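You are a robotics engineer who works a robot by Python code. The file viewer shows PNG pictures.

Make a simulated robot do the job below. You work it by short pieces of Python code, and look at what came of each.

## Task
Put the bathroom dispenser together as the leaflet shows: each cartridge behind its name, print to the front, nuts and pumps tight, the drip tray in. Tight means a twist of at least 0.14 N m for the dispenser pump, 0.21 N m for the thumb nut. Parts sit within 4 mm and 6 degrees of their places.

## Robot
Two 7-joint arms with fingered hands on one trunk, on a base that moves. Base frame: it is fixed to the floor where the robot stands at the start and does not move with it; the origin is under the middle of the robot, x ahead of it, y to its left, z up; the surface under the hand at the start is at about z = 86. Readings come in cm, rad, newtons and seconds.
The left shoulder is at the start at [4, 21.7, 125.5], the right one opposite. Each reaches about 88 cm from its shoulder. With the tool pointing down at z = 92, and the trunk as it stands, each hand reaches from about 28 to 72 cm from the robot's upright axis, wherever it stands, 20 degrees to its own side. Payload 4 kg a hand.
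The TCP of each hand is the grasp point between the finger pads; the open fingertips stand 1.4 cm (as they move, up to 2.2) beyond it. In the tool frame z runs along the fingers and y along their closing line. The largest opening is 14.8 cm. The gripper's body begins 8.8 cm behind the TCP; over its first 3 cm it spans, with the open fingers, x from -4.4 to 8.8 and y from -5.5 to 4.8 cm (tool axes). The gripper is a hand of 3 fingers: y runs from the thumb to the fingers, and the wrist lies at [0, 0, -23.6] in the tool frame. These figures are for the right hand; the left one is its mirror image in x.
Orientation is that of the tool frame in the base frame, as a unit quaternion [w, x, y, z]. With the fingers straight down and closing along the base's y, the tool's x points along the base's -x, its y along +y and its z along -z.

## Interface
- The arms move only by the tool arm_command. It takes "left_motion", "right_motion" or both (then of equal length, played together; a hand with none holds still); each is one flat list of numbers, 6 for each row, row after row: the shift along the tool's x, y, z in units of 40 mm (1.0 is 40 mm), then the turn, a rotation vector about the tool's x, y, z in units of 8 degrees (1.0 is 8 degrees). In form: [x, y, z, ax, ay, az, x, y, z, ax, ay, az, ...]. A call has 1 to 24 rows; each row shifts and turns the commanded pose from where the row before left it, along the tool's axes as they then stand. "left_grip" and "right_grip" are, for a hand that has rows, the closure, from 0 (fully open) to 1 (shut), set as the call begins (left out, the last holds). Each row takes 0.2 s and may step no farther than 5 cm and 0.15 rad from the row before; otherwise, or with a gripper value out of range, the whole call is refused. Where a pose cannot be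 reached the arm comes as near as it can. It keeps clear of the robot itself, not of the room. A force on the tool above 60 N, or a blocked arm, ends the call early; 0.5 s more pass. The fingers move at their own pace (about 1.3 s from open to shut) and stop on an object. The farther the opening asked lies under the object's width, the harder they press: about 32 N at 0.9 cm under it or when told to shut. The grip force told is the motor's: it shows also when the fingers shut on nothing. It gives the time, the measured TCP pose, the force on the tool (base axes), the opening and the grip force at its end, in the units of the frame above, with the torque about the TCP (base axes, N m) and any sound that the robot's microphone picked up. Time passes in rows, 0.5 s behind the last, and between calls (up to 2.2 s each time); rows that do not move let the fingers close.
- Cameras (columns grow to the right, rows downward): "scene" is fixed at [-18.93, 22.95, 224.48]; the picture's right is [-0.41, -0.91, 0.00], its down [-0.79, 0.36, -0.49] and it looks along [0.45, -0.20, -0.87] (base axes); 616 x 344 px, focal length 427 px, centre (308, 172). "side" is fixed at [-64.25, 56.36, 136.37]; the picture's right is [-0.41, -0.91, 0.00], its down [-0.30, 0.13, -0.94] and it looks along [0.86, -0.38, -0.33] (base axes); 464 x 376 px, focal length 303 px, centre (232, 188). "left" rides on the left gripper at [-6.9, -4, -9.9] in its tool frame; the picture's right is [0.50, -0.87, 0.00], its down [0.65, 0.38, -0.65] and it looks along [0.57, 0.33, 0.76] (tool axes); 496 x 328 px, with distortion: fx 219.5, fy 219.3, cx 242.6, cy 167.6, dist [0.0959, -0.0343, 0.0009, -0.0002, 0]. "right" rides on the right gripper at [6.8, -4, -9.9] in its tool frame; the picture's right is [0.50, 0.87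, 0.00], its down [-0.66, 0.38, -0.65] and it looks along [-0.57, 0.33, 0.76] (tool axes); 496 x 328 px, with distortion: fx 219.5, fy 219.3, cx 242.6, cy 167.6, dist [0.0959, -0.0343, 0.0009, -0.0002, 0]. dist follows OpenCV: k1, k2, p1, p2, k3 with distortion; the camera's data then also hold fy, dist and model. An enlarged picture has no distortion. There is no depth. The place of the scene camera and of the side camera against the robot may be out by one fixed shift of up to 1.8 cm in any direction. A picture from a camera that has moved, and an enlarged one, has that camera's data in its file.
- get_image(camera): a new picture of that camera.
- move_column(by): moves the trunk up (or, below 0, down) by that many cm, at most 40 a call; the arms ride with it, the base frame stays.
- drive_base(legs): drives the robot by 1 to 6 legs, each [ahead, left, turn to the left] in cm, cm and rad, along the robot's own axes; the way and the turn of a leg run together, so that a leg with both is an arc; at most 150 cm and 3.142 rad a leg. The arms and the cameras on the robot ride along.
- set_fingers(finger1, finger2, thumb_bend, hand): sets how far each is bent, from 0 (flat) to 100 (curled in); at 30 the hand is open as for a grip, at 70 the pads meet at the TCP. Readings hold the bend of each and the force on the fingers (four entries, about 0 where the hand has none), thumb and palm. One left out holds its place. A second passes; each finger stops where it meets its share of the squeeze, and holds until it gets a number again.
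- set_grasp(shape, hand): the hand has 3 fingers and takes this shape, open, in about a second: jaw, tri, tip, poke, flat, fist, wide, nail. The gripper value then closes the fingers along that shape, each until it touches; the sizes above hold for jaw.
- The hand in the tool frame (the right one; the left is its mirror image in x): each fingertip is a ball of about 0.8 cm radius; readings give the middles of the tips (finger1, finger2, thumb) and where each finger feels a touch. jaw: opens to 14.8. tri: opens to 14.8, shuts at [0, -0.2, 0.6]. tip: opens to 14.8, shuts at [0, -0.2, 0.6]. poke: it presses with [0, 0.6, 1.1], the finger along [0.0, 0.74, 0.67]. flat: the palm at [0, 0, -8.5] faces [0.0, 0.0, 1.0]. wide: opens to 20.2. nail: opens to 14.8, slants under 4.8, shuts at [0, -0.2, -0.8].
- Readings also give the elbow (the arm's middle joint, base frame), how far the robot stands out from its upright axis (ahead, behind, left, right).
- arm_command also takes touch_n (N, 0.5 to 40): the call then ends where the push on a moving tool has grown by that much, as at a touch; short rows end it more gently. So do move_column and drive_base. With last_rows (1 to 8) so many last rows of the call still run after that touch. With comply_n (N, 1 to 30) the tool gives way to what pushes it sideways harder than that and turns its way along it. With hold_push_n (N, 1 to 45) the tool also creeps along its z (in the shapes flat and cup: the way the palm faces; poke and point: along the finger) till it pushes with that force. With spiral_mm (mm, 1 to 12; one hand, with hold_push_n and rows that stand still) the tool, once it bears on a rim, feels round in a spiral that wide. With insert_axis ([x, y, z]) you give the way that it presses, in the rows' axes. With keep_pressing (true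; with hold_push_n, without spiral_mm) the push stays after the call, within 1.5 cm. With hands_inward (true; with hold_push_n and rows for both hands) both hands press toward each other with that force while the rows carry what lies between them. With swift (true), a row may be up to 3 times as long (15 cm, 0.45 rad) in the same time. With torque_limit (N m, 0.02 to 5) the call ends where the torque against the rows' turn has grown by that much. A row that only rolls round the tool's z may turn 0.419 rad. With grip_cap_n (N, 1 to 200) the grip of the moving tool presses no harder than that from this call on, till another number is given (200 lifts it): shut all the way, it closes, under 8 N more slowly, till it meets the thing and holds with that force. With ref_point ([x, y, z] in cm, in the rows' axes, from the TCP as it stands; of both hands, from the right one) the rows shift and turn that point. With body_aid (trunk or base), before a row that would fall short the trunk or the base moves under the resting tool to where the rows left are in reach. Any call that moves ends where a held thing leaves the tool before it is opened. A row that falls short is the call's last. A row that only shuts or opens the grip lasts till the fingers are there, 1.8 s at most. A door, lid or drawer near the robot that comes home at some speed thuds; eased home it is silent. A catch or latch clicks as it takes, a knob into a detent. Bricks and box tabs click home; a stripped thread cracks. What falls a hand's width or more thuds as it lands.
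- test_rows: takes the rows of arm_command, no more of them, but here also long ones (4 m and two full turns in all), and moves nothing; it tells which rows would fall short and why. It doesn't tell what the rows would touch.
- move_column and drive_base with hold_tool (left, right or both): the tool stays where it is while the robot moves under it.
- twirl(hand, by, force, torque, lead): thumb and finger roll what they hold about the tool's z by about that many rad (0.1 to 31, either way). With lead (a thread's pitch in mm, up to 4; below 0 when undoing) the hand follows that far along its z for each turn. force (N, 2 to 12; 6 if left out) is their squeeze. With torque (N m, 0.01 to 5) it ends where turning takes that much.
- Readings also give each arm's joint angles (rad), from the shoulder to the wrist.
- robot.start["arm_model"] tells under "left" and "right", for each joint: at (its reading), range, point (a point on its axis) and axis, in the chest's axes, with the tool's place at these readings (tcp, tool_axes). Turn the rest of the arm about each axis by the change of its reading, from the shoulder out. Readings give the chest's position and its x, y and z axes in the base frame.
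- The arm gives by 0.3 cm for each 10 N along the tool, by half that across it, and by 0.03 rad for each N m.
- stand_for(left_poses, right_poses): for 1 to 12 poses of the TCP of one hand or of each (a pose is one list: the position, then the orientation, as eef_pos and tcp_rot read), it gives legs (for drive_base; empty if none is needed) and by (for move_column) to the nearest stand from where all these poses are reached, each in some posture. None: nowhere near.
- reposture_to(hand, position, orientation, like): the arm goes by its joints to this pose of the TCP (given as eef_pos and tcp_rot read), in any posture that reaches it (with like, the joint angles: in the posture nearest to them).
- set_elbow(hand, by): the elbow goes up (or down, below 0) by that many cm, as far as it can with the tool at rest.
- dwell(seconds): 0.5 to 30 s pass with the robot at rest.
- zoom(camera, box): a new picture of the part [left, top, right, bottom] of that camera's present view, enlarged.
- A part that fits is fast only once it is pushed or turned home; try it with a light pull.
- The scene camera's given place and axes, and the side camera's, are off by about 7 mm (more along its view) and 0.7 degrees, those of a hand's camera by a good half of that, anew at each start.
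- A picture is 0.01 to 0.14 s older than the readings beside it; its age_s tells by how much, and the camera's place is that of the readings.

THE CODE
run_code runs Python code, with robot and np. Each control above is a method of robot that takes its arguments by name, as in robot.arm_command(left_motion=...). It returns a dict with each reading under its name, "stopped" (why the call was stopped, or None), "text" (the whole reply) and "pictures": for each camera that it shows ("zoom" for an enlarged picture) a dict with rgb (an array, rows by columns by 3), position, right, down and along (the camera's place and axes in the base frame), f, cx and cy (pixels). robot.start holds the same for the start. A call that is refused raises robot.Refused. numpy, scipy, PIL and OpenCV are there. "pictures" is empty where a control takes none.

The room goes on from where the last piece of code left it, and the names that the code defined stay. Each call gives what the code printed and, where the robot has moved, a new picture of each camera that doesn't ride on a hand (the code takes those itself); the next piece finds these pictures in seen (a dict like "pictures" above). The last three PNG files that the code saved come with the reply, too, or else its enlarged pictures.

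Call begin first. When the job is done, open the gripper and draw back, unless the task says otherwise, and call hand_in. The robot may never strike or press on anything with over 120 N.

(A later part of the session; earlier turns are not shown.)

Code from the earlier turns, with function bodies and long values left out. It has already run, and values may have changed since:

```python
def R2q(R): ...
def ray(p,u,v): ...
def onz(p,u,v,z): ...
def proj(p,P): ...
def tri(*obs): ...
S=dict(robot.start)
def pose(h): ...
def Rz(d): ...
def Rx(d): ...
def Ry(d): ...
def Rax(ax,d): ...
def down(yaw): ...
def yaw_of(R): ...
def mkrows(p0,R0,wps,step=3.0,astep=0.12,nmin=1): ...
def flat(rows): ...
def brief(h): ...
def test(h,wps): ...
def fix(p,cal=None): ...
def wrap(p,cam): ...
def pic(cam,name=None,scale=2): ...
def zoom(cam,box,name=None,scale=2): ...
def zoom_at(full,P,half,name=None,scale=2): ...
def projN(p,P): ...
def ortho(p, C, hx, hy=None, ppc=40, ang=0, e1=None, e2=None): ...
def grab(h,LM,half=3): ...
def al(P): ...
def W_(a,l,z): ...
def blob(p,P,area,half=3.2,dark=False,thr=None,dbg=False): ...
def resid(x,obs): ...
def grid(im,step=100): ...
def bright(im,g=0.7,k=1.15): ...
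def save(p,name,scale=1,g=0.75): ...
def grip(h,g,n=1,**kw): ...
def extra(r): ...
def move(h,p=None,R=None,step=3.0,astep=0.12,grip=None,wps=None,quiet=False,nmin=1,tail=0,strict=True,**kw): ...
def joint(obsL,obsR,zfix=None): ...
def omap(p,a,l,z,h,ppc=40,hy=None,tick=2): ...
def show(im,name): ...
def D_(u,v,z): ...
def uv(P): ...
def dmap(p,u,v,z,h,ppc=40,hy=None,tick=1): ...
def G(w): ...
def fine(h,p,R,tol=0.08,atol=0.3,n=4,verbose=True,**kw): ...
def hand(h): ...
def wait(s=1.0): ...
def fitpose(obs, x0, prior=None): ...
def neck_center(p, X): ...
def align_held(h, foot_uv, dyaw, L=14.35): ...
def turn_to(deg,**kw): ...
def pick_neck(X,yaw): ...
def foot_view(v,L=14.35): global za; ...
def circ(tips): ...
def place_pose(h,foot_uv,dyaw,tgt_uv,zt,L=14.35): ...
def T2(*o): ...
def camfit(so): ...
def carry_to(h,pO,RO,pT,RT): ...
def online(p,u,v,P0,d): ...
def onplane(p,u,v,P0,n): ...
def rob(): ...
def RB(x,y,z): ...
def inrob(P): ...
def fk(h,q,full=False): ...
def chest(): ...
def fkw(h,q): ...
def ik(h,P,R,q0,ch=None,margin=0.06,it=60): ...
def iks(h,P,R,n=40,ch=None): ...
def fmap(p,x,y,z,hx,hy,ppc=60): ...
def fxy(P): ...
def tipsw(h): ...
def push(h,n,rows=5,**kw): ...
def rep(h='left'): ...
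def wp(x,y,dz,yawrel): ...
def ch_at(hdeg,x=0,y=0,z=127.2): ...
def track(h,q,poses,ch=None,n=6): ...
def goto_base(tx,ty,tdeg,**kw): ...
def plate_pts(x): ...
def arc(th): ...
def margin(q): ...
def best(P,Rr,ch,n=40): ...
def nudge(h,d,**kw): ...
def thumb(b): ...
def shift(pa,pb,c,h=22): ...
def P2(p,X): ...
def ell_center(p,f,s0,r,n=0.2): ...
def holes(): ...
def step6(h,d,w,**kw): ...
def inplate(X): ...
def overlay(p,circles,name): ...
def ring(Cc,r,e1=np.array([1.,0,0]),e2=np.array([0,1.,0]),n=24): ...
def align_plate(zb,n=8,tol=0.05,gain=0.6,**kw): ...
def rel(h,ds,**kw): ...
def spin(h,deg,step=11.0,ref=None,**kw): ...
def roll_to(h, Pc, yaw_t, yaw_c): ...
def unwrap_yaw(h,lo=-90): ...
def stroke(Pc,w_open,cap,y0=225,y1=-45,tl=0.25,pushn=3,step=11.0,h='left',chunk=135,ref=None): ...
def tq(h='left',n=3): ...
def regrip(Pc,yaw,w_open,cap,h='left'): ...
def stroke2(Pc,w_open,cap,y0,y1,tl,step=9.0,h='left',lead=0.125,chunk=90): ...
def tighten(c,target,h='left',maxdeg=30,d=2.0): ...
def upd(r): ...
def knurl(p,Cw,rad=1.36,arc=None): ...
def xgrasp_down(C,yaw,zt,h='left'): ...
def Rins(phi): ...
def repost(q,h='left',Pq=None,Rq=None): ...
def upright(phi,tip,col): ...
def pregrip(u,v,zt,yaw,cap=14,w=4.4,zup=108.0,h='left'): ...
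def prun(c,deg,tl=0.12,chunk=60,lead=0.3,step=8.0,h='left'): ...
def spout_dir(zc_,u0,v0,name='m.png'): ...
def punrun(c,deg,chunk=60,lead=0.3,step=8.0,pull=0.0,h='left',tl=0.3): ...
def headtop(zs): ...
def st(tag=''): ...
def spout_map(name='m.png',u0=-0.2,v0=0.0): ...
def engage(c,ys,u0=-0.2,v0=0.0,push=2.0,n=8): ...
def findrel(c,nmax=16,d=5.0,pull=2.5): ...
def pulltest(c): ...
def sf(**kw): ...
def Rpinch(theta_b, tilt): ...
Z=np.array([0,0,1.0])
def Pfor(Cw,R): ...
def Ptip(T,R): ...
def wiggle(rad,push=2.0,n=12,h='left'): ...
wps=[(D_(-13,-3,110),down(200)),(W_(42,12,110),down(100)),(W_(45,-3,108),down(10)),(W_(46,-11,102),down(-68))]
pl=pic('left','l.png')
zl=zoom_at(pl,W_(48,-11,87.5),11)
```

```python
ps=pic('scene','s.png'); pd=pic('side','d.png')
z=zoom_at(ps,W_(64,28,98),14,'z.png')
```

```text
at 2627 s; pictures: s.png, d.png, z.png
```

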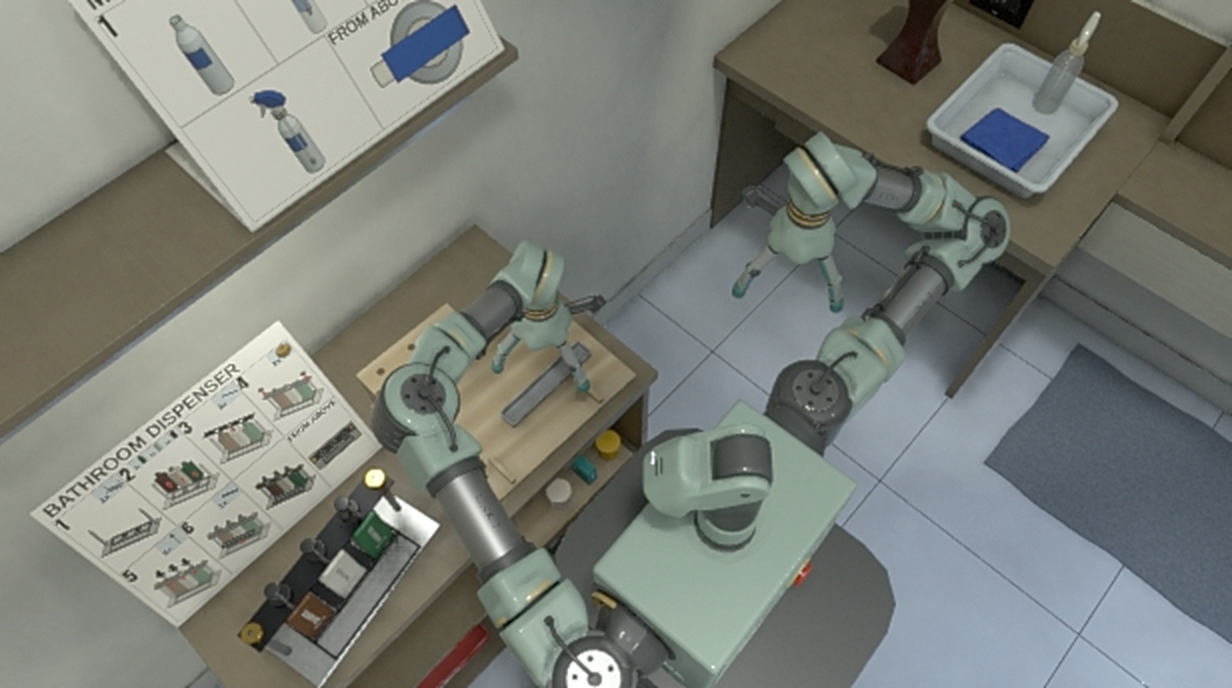

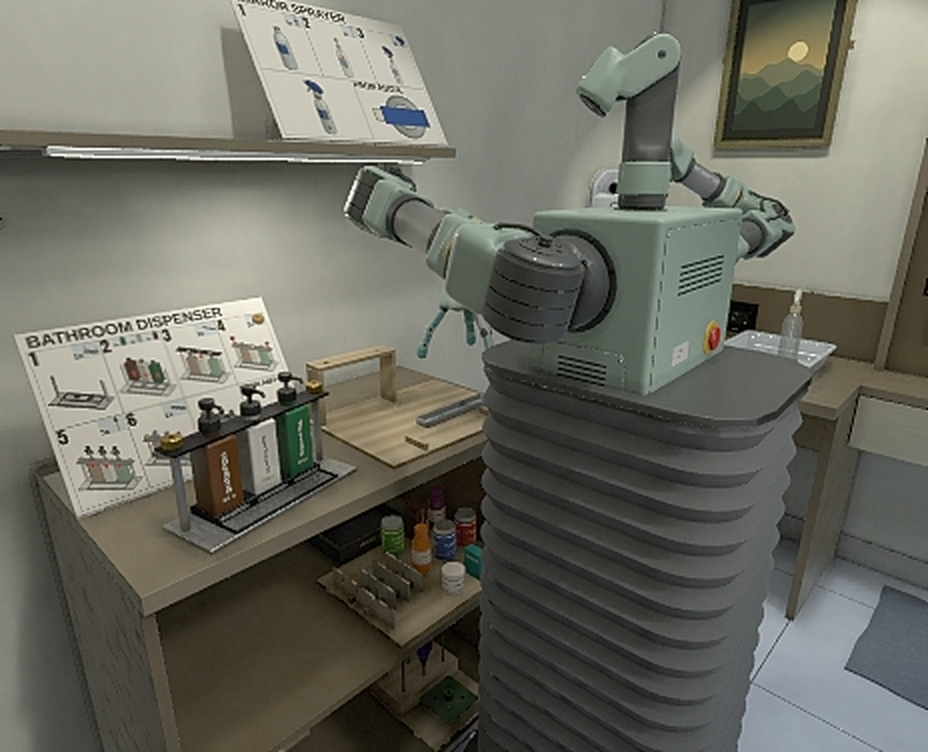

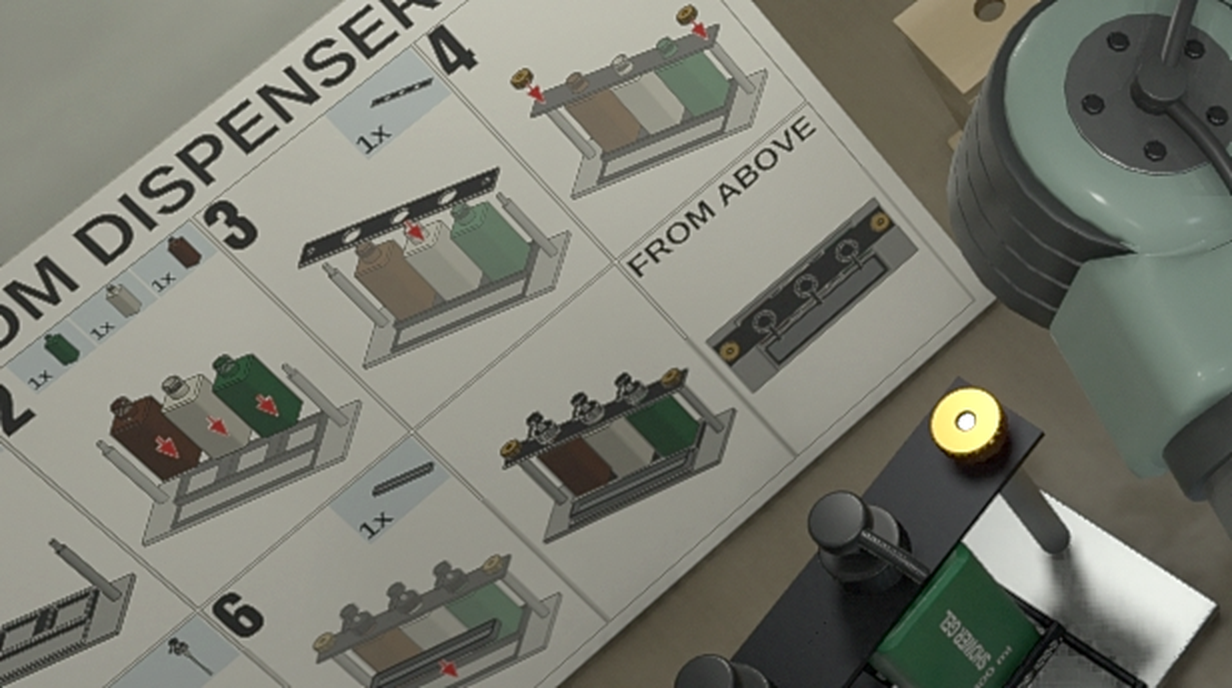

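```python
r=upd(robot.set_grasp(shape='jaw',hand='left'))
Rp=Rpinch(1,7)
print(test('left',[(W_(46.4,-11.1,96),Rp)])['text'][:300])
move('left',W_(46.4,-11.1,96),Rp)
sf(finger1=62,finger2=62,thumb_bend=60)
for t in tipsw('left'): print(np.round(al(t),2))
z=zoom('left',[150,70,370,270],'z.png')
p=pic('left','l.png')
z2=zoom('side',[195,170,270,231],'d.png')
```

```text
every row is in reach
left fingertips at the last pose, as now bent (base frame): [[53.8, 2.1, 96.0], [48.3, 15.2, 95.9], [39.8, 3.9, 94.5]]
left t 2629.3 p [47.22  6.92 96.06] yaw -67.3 tilt 6.7 F [-0.1, -0.6, 0.5] T [0.01, 0.04, -0.01] w 14.67 ff 0.1 q [1.749, -0.175, -1.96, 1.461, -1.859, 1.384, -1.974] elb [30.02, 27.88, 129.26] stop None
{'finger1': 62, 'finger2': 62, 'thumb_bend': 60} [61.0, 62.0, 60.0] [[-1.98, 1.2, 0.62], [2.0, 1.06, 0.59], [0.0, -2.66, 0.59]] [0.1, 0.0, 0.1] F [0.2, 0.4, 0.4] []
[ 47.68 -13.22  95.6 ]
[47.49 -9.25 95.6 ]
[ 43.82 -11.29  95.17]
at 2631 s; pictures: scene, side, z.png, l.png, d.png
```

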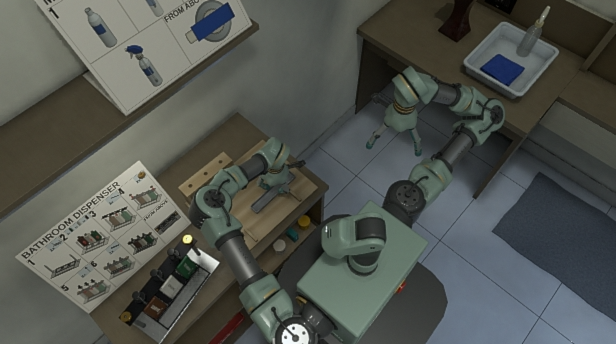

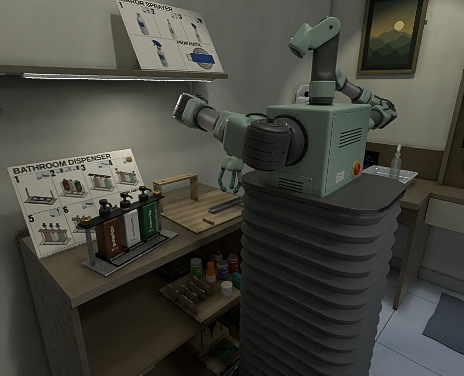

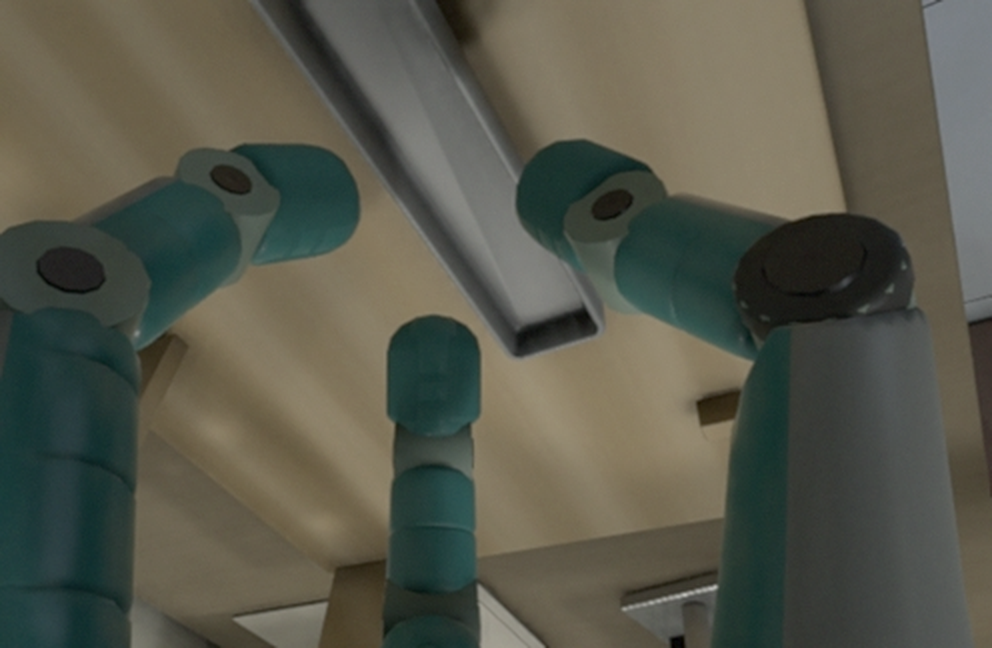

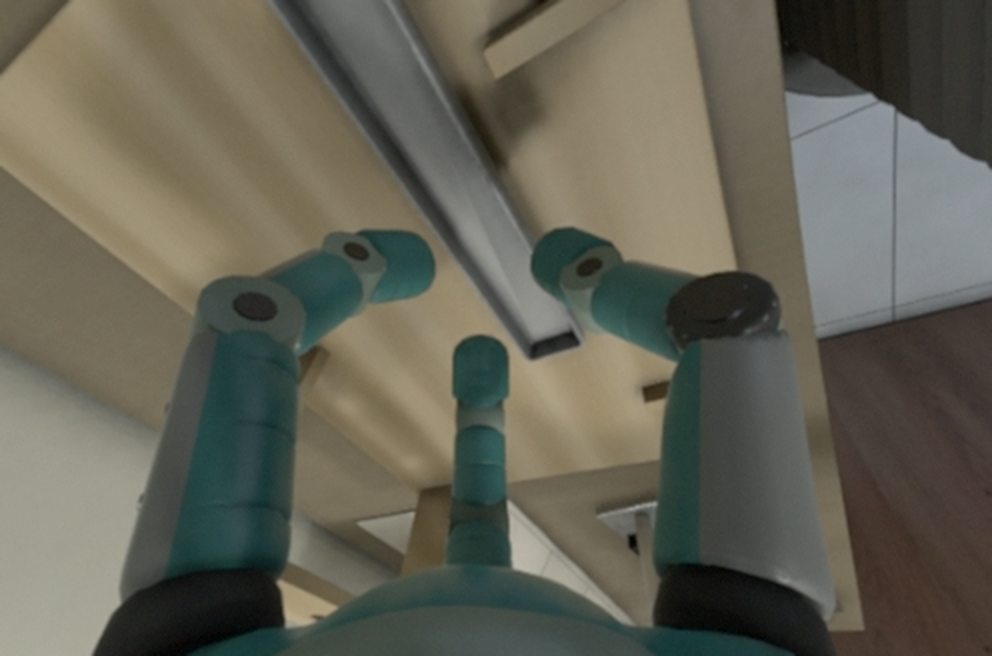

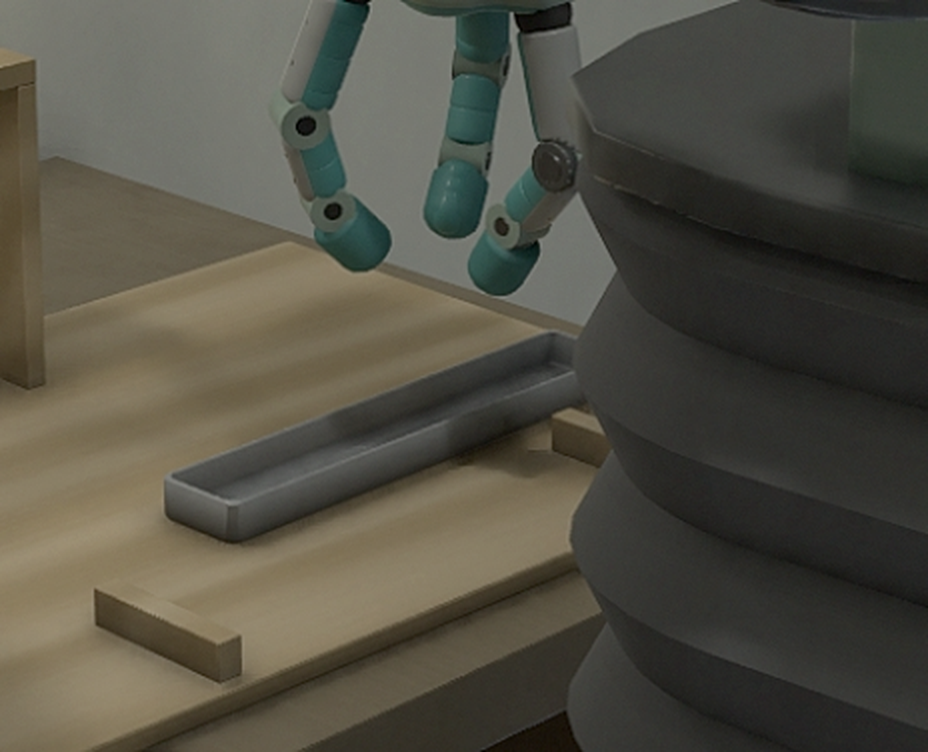

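```python
sf(finger1=62.6,thumb_bend=65)
def tips_al():
    T=[np.round(al(t),2) for t in tipsw('left')]; print(T); return T
T=tips_al()
P,R=pose('left')
mid=(tipsw('left')[0]+tipsw('left')[1])/2
off=mid-P
tgt=W_(47.8,-11.1,89.7)-off
move('left',tgt,Rp,step=1.5); fine('left',tgt,Rp); tips_al()
z=zoom('left',[150,70,370,270],'z.png')
z2=zoom('side',[205,185,260,230],'d.png')
ps=pic('scene'); z3=zoom_at(ps,W_(47,-11,88),8,'s.png')
```

```text
{'finger1': 62.6, 'thumb_bend': 65} [62.0, 62.0, 65.0] [[-1.98, 1.2, 0.62], [2.0, 1.06, 0.59], [0.01, -1.76, 0.69]] [0.0, 0.0, 0.1] F [0.0, 0.0, -0.8] []
[array([ 47.68, -13.22,  95.59]), array([47.49, -9.25, 95.59]), array([ 44.72, -11.27,  95.17])]
left t 2633.0 p [47.42  7.14 90.26] yaw -66.9 tilt 7.1 F [0.2, 0.5, 0.0] T [0.02, 0.0, -0.03] w 2.0 ff 0.0 q [1.642, -0.202, -2.03, 1.401, -1.918, 1.318, -1.936] elb [30.48, 27.23, 125.56] stop None
fine 3 err [0.05  0.014 0.042] ang 0.23 F [-0.1, 0.3, 1.1]
[array([ 47.97, -13.08,  89.75]), array([47.74, -9.11, 89.76]), array([ 45.  , -11.15,  89.31])]
at 2635 s; pictures: scene, side, z.png, d.png, s.png
```

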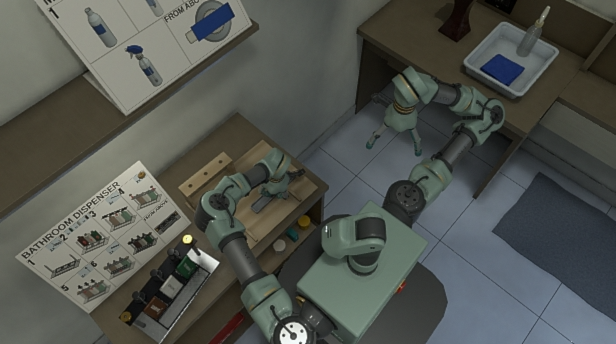

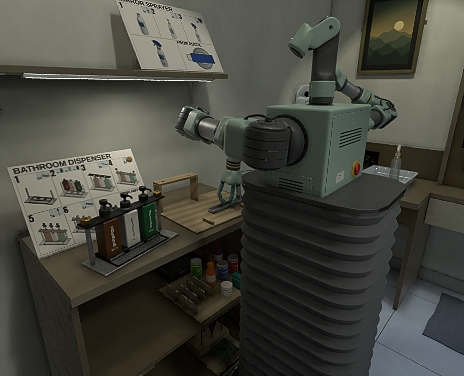

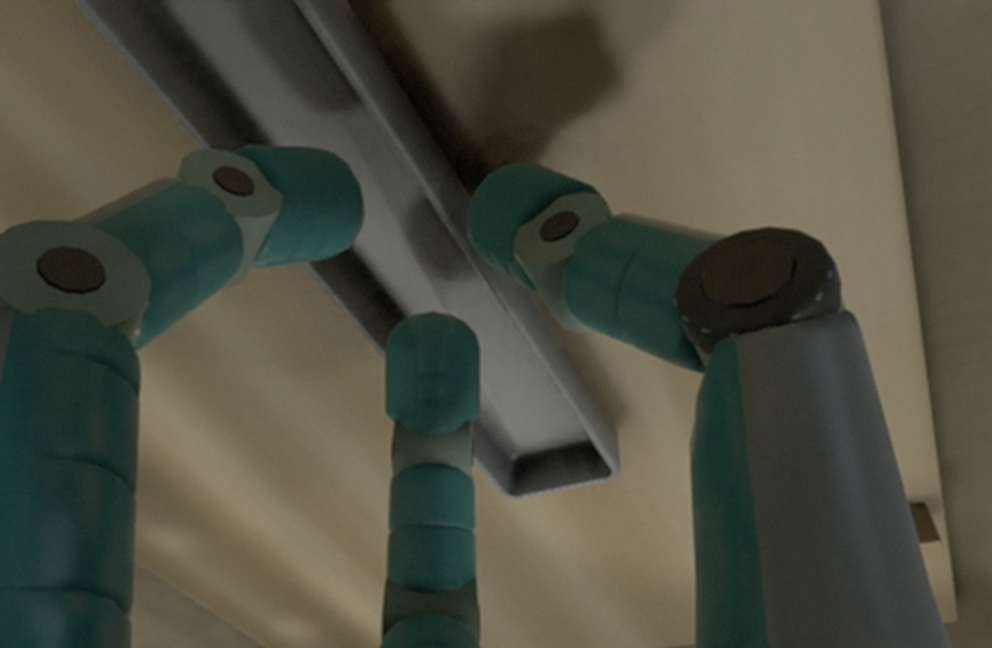

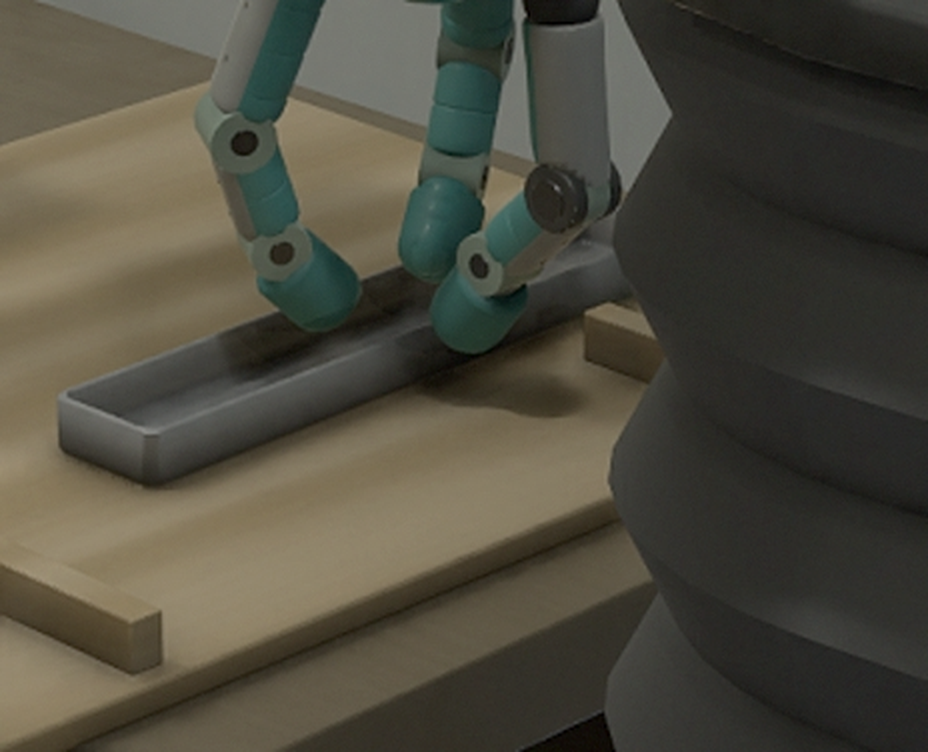

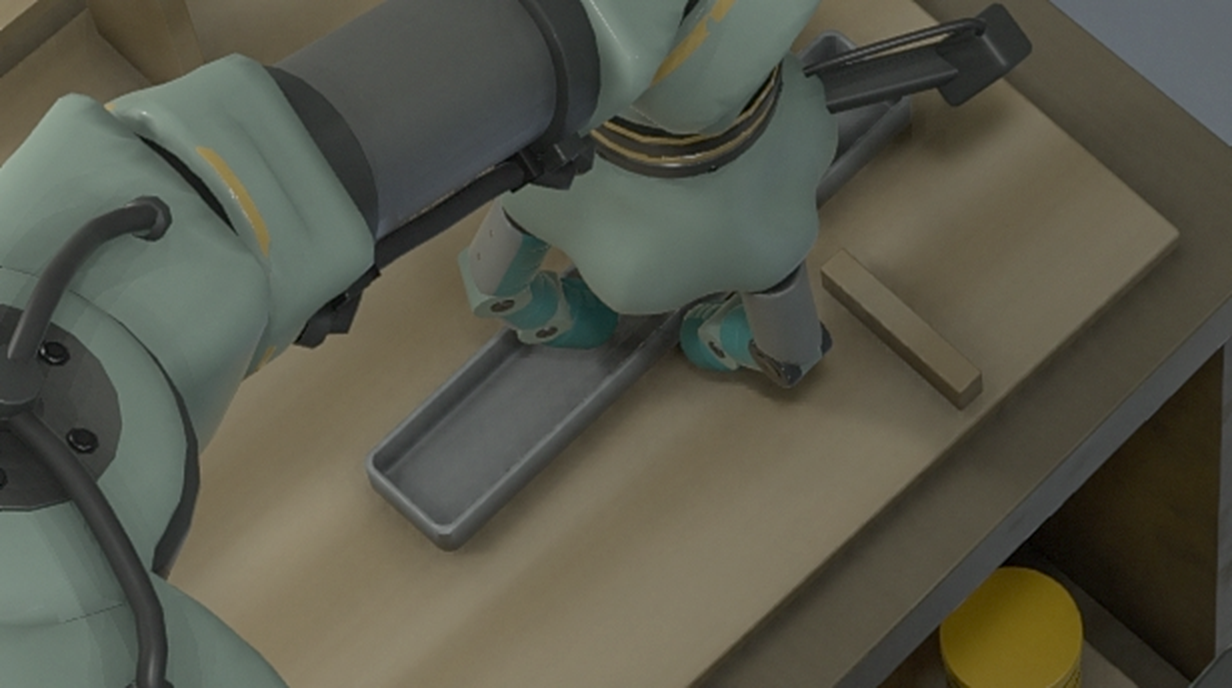

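```python
sf(finger1=63.2)
r=rel('left',[-0.25*Z]*5+[0*Z]*2,touch_n=2.5); brief('left'); tips_al(); print(S['left_finger forces'],S.get('left_mean force'))
z=zoom('left',[150,70,370,270],'z.png')
z2=zoom('side',[205,185,260,230],'d.png')
```

```text
{'finger1': 63.2} [63.0, 62.0, 65.0] [[-1.83, 1.12, 0.59], [2.0, 1.06, 0.59], [0.01, -1.76, 0.69]] [0.1, 0.0, 0.1] F [0.2, 0.0, 0.1] []
rel None None
left t 2637.6 p [47.38  7.25 88.95] yaw -66.7 tilt 7.2 F [0.2, 0.6, -0.6] T [-0.02, -0.02, 0.03] w 1.78 ff 0.0 q [1.618, -0.202, -2.044, 1.396, -1.937, 1.293, -1.918] elb [30.33, 27.38, 124.6] stop None
[array([ 47.87, -12.83,  88.51]), array([47.73, -9.  , 88.49]), array([ 44.99, -11.06,  88.05])]
[0.0, 0.1, 0.0, 0.0, 0.0, 0.1] [0.34, 0.07, -0.13]
at 2638 s; pictures: scene, side, z.png, d.png
```

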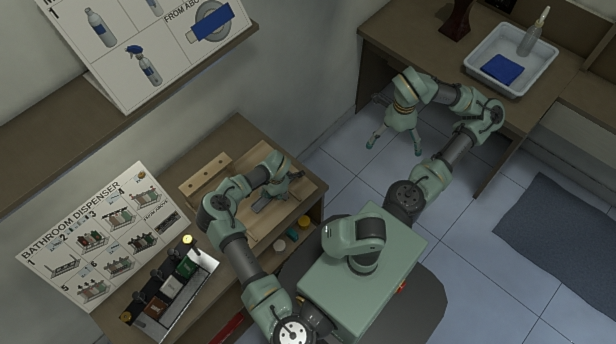

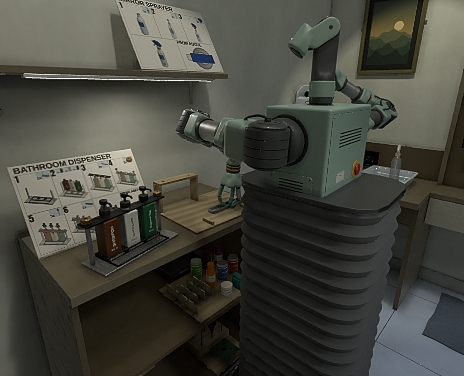

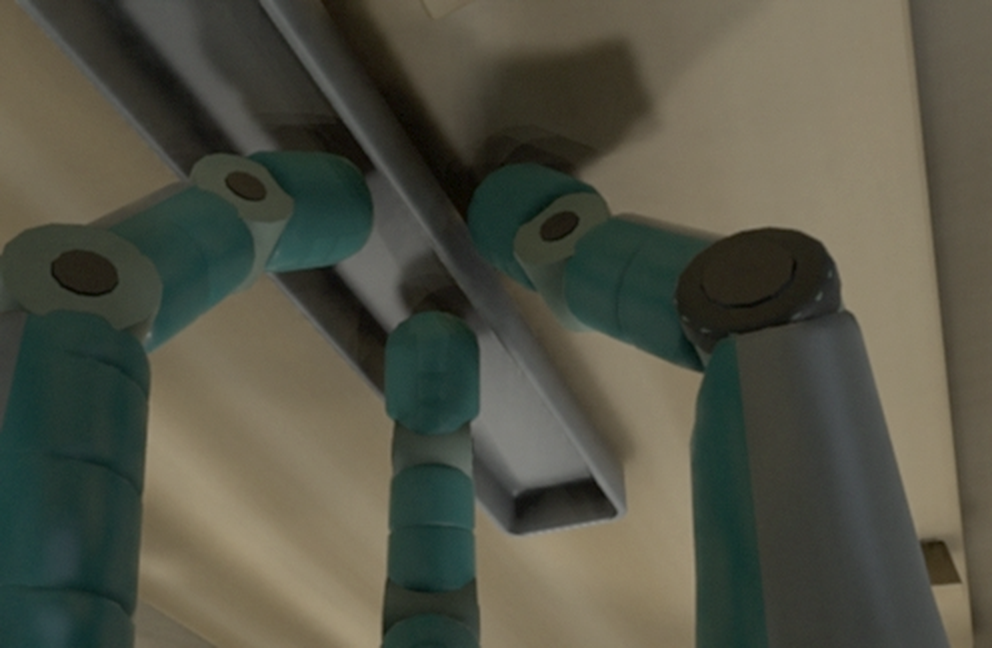

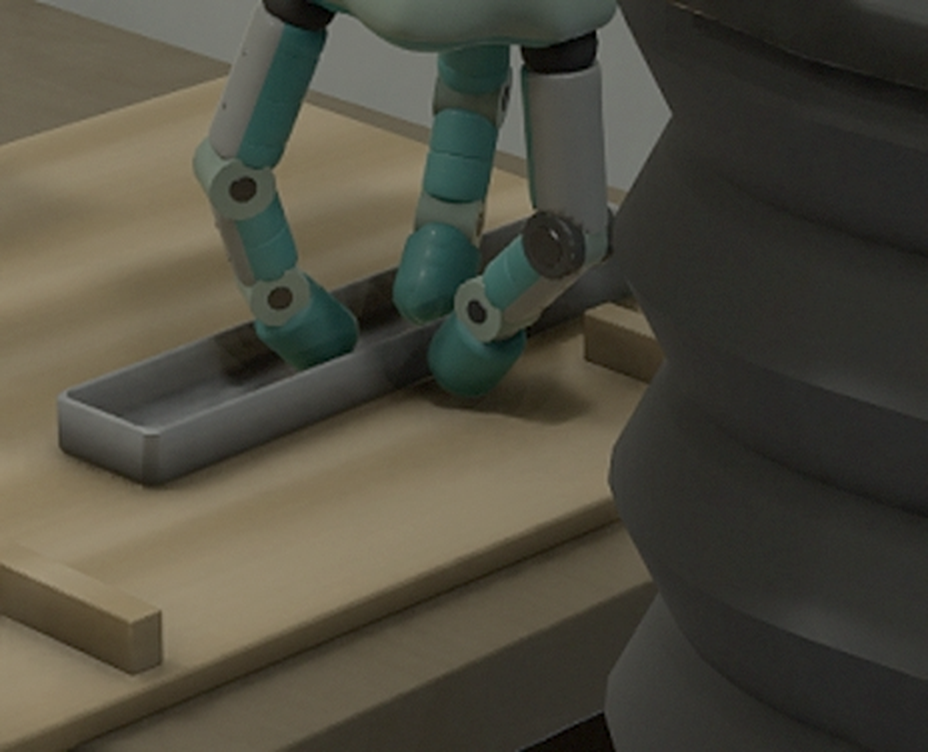

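```python
sf(thumb_bend=69); tips_al()
for i in range(6):
    r=rel('left',[-0.12*Z]+[0*Z]*3); T=tips_al(); ff=[S['left_finger forces'][k] for k in (0,1,4)]; print(ff,S.get('left_mean force'),r.get('left_touch'))
    if max(ff)>0.5 or S['left_mean force'][2]>1.0: break
z=zoom('left',[150,70,370,270],'z.png')
z2=zoom('side',[205,185,260,230],'d.png')
```

```text
{'thumb_bend': 69} [63.0, 62.0, 69.0] [[-1.83, 1.12, 0.59], [2.0, 1.06, 0.59], [0.07, -1.05, 0.61]] [0.0, 0.0, 0.1] F [-0.8, 0.4, -0.4] []
[array([ 47.84, -12.83,  88.5 ]), array([47.69, -9.  , 88.48]), array([ 45.65, -10.98,  88.2 ])]
rel None None
[array([ 47.92, -12.81,  88.35]), array([47.78, -8.98, 88.33]), array([ 45.73, -10.96,  88.05])]
[0.0, 0.0, 0.1] [0.18, 0.29, -0.3] None
rel None None
[array([ 47.85, -12.8 ,  88.34]), array([47.71, -8.97, 88.33]), array([ 45.66, -10.95,  88.04])]
[1.5, 0.8, 0.0] [0.15, 0.46, 2.25] [[-1.92, 0.64, 1.51], [2.13, 0.76, 1.44], None]
at 2640 s; pictures: scene, side, z.png, d.png
```

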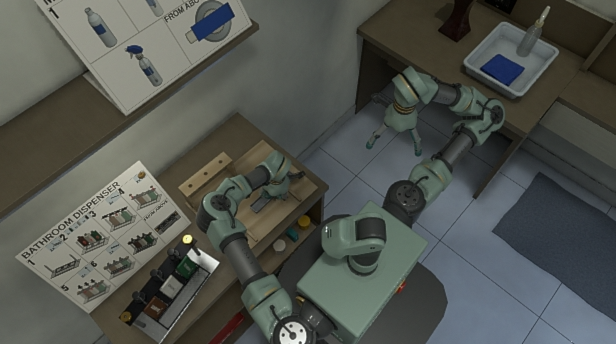

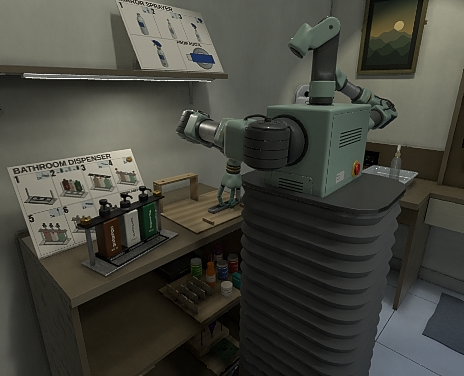

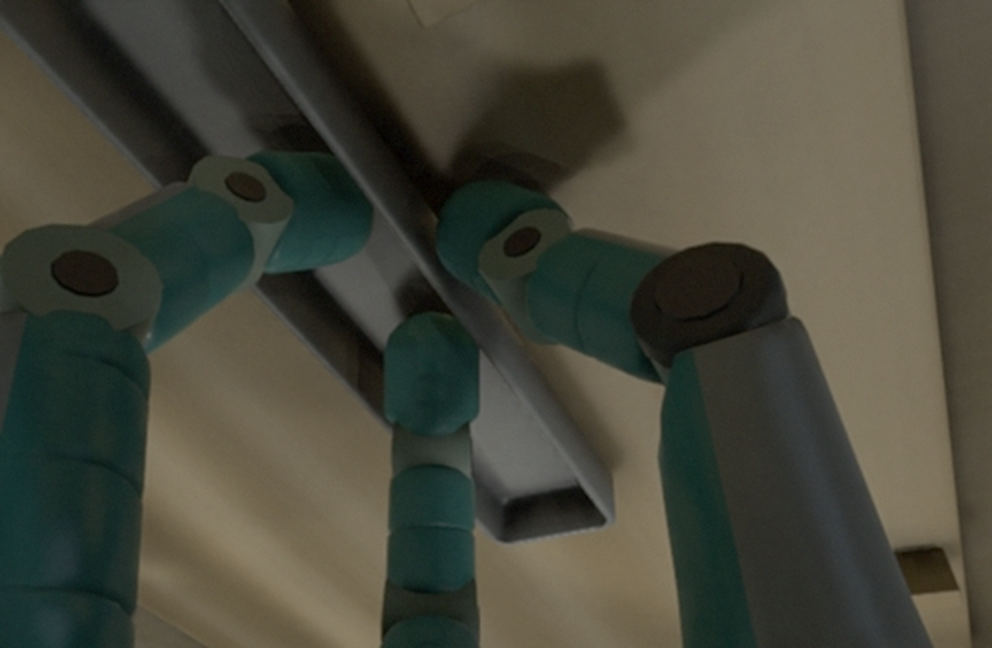

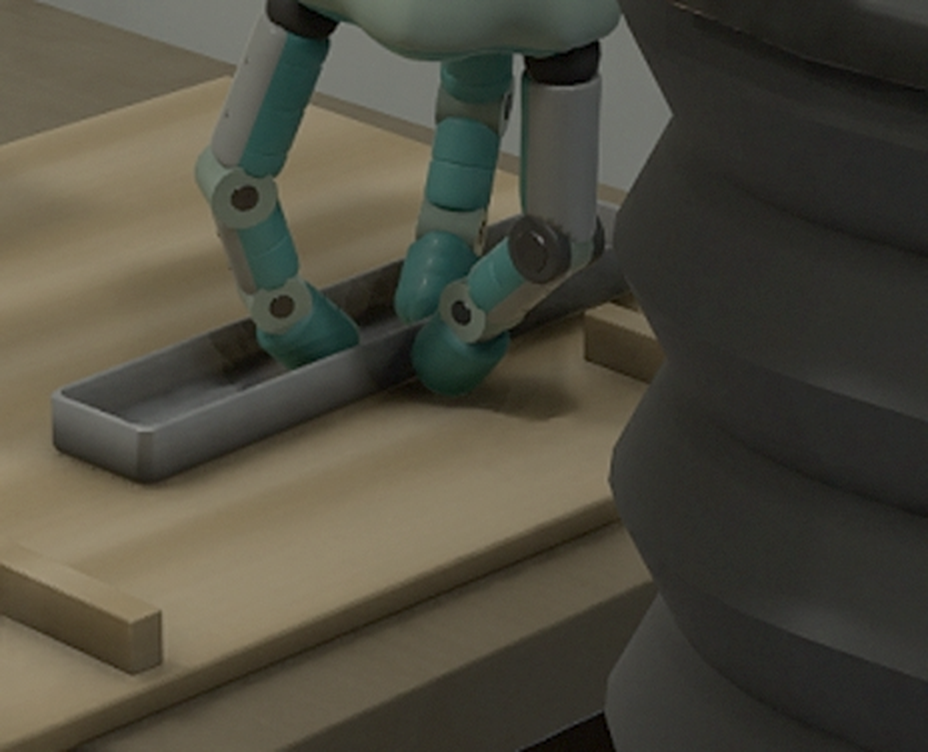

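```python
for b in (70,71,72):
    thumb(b)
    if S['left_finger forces'][4]>5: break
tips_al()
z=zoom('left',[150,70,370,270],'z.png')
z2=zoom('side',[205,185,260,230],'d.png')
```

```text
70 bend [62.0, 62.0, 70.0] ff [1.2, 2.8, 0.1, 0.0, 0.9, 0.1] tips [[-1.87, 1.13, 0.57], [1.79, 1.18, 0.59], [0.06, -0.77, 0.66]] touch [[-1.98, 0.63, 1.43], [2.07, 0.74, 1.64], [-0.02, -0.03, 0.64]] F [-0.4, -0.1, 4.8] z 88.69
71 bend [63.0, 62.0, 70.0] ff [3.6, 0.2, 0.2, 0.0, 0.2, 0.1] tips [[-1.76, 1.03, 0.61], [1.99, 1.0, 0.57], [0.0, -0.74, 0.71]] touch [[-1.89, 0.48, 1.4], None, None] F [0.2, 0.4, 2.1] z 88.84
72 bend [62.0, 61.0, 71.0] ff [3.5, 3.2, 0.0, 0.1, 5.2, 0.0] tips [[-1.85, 1.19, 0.64], [1.99, 1.23, 0.71], [-0.05, -0.36, 0.4]] touch [[-1.92, 0.57, 0.87], [2.06, 0.61, 0.9], [-0.05, 0.35, 0.52]] F [-0.1, -0.3, 4.5] z 88.89
[array([ 47.82, -12.99,  88.41]), array([47.78, -9.15, 88.34]), array([ 46.21, -11.23,  88.45])]
at 2644 s; pictures: scene, side, z.png, d.png
```

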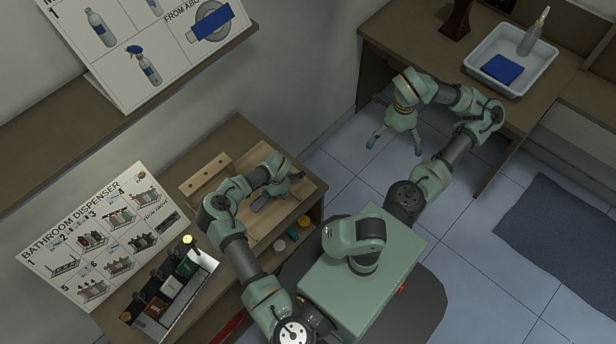

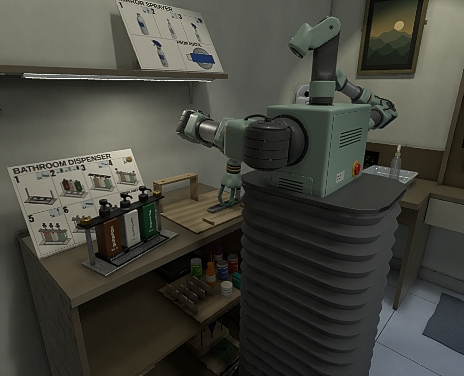

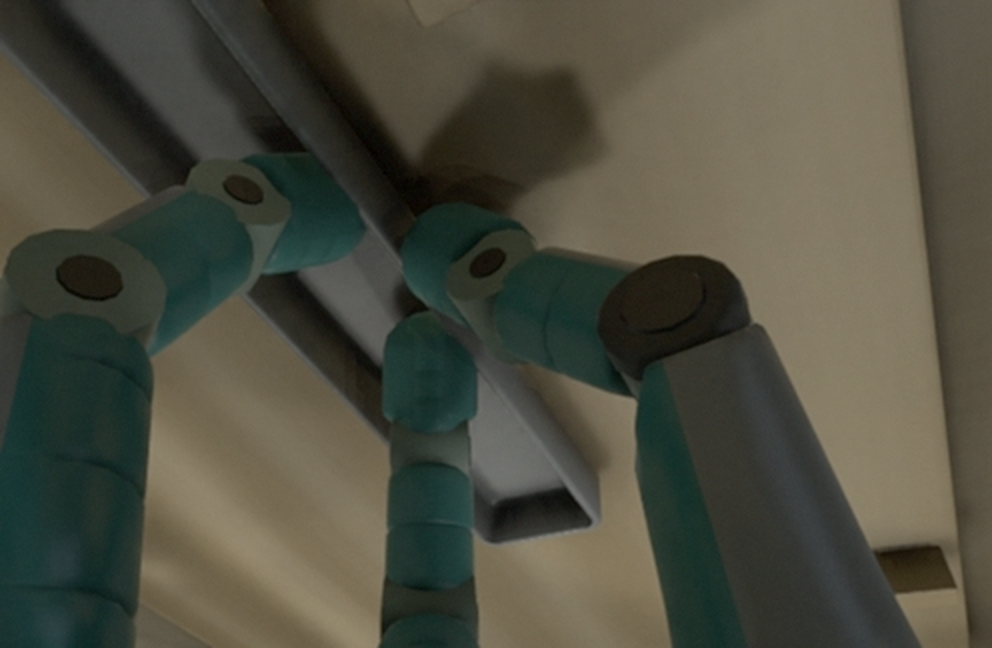

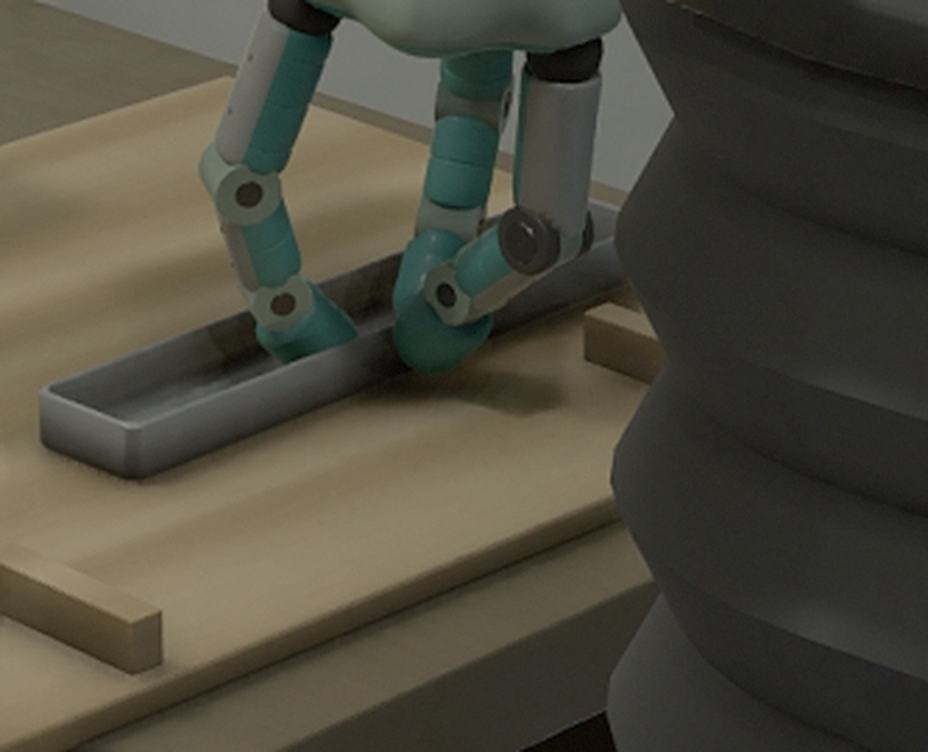

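```python
thumb(68.5)
print(S['left_eef_pos'])
for b1,b2 in ((65,64.5),(66.3,66)):
    r=sf(finger1=b1,finger2=b2); print(r.get('left_touch'),S['left_eef_pos'])
tips_al()
z=zoom('left',[150,70,370,270],'z.png')
z2=zoom('side',[205,185,260,230],'d.png')
```

```text
68.5 bend [63.0, 62.0, 67.0] ff [3.7, 1.5, 0.1, 0.0, 0.0, 0.0] tips [[-1.71, 0.99, 0.73], [2.02, 1.11, 0.75], [-0.01, -0.93, 0.4]] touch [[-1.8, 0.37, 1.55], [2.21, 0.68, 1.61], None] F [0.0, -0.5, 4.1] z 88.88
[47.35, 7.05, 88.88]
{'finger1': 65, 'finger2': 64.5} [68.0, 67.0, 70.0] [[-1.02, 0.73, 0.32], [1.38, 0.92, 0.37], [0.01, -0.91, 0.58]] [0.5, 0.5, 1.3] F [-0.6, 0.6, 0.7] []
[[-1.02, 0.13, 0.28], [1.3, 0.09, 0.28], [0.04, -0.21, 0.73]] [47.29, 7.02, 88.66]
{'finger1': 66.3, 'finger2': 66} [67.0, 67.0, 68.0] [[-1.22, 1.02, 0.34], [1.14, 0.91, 0.45], [-0.04, -0.94, 0.43]] [0.0, 0.3, 0.2] F [-0.2, -0.3, 0.1] []
None [47.32, 7.04, 88.66]
[array([ 47.59, -12.4 ,  88.45]), array([ 47.44, -10.04,  88.33]), array([ 45.63, -11.26,  88.12])]
at 2648 s; pictures: scene, side, z.png, d.png
```

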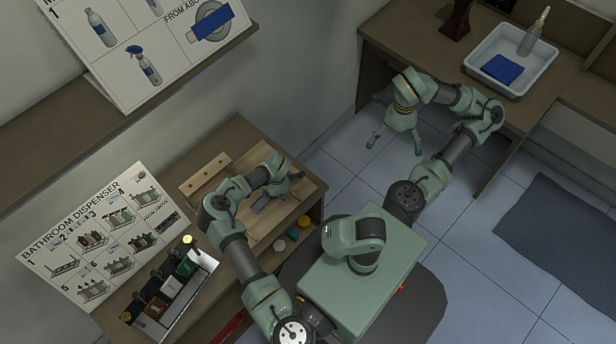

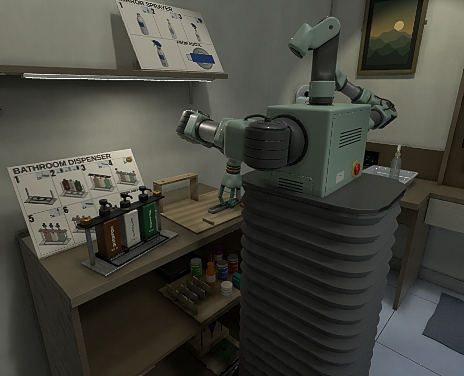

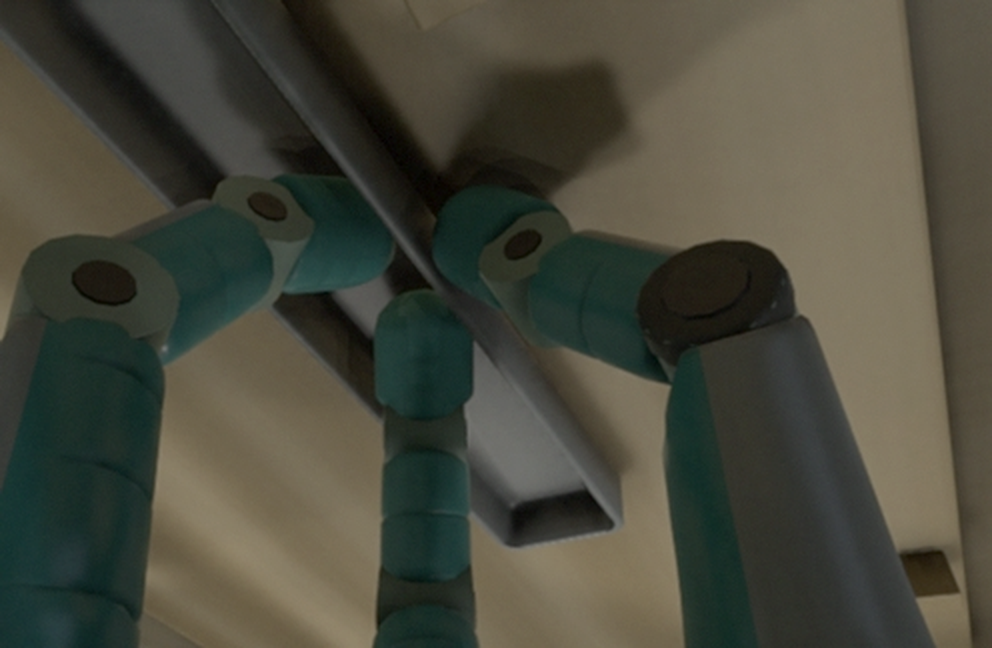

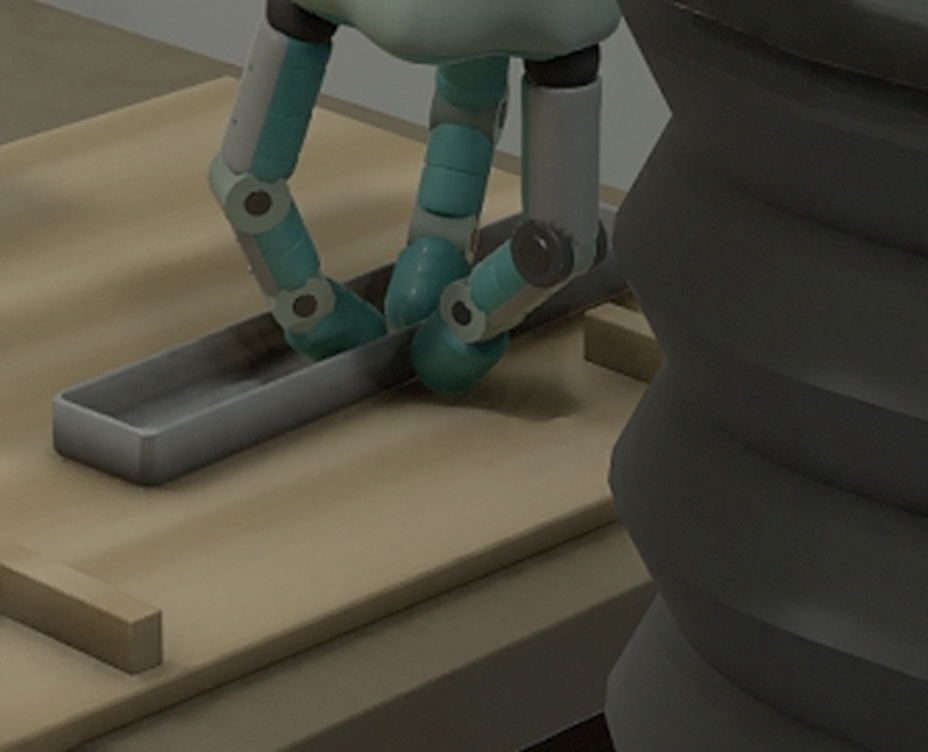

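```python
for i in range(4):
    r=rel('left',[-0.1*Z]+[0*Z]*3); T=tips_al(); ff=[S['left_finger forces'][k] for k in (0,1,4)]; print(ff,S.get('left_mean force'),r.get('left_touch'))
    if S['left_mean force'][2]>0.8: break
for b in (69.5,70.5):
    thumb(b)
    if S['left_finger forces'][4]>5: break
tips_al()
z=zoom('left',[150,70,370,270],'z.png')
z2=zoom('side',[205,185,260,230],'d.png')
```

```text
rel None None
[array([ 47.7 , -12.29,  88.28]), array([47.54, -9.87, 88.49]), array([ 45.81, -11.03,  88.08])]
[2.4, 0.5, 0.6] [-0.35, -0.24, 1.58] [[-1.16, 0.26, 1.26], [1.17, 0.04, 0.22], [0.0, -0.23, 0.48]]
69.5 bend [67.0, 67.0, 67.0] ff [1.7, 1.3, 0.0, 0.0, 0.0, 0.1] tips [[-1.22, 0.91, 0.43], [1.21, 0.77, 0.46], [0.0, -1.07, 0.53]] touch [[-1.32, 0.48, 1.31], [1.22, 0.31, 1.17], None] F [0.2, 0.0, 3.4] z 88.52
70.5 bend [68.0, 68.0, 69.0] ff [0.5, 0.5, 0.0, 0.1, 1.6, 0.0] tips [[-1.1, 0.87, 0.31], [1.23, 0.89, 0.28], [0.01, -0.88, 0.56]] touch [[-1.14, 0.19, 0.2], [1.16, 0.05, 0.13], [0.09, -0.46, 1.03]] F [0.0, -0.5, 0.8] z 88.5
[array([ 47.58, -12.21,  88.31]), array([47.55, -9.88, 88.33]), array([ 45.86, -11.14,  87.83])]
at 2652 s; pictures: scene, side, z.png, d.png
```

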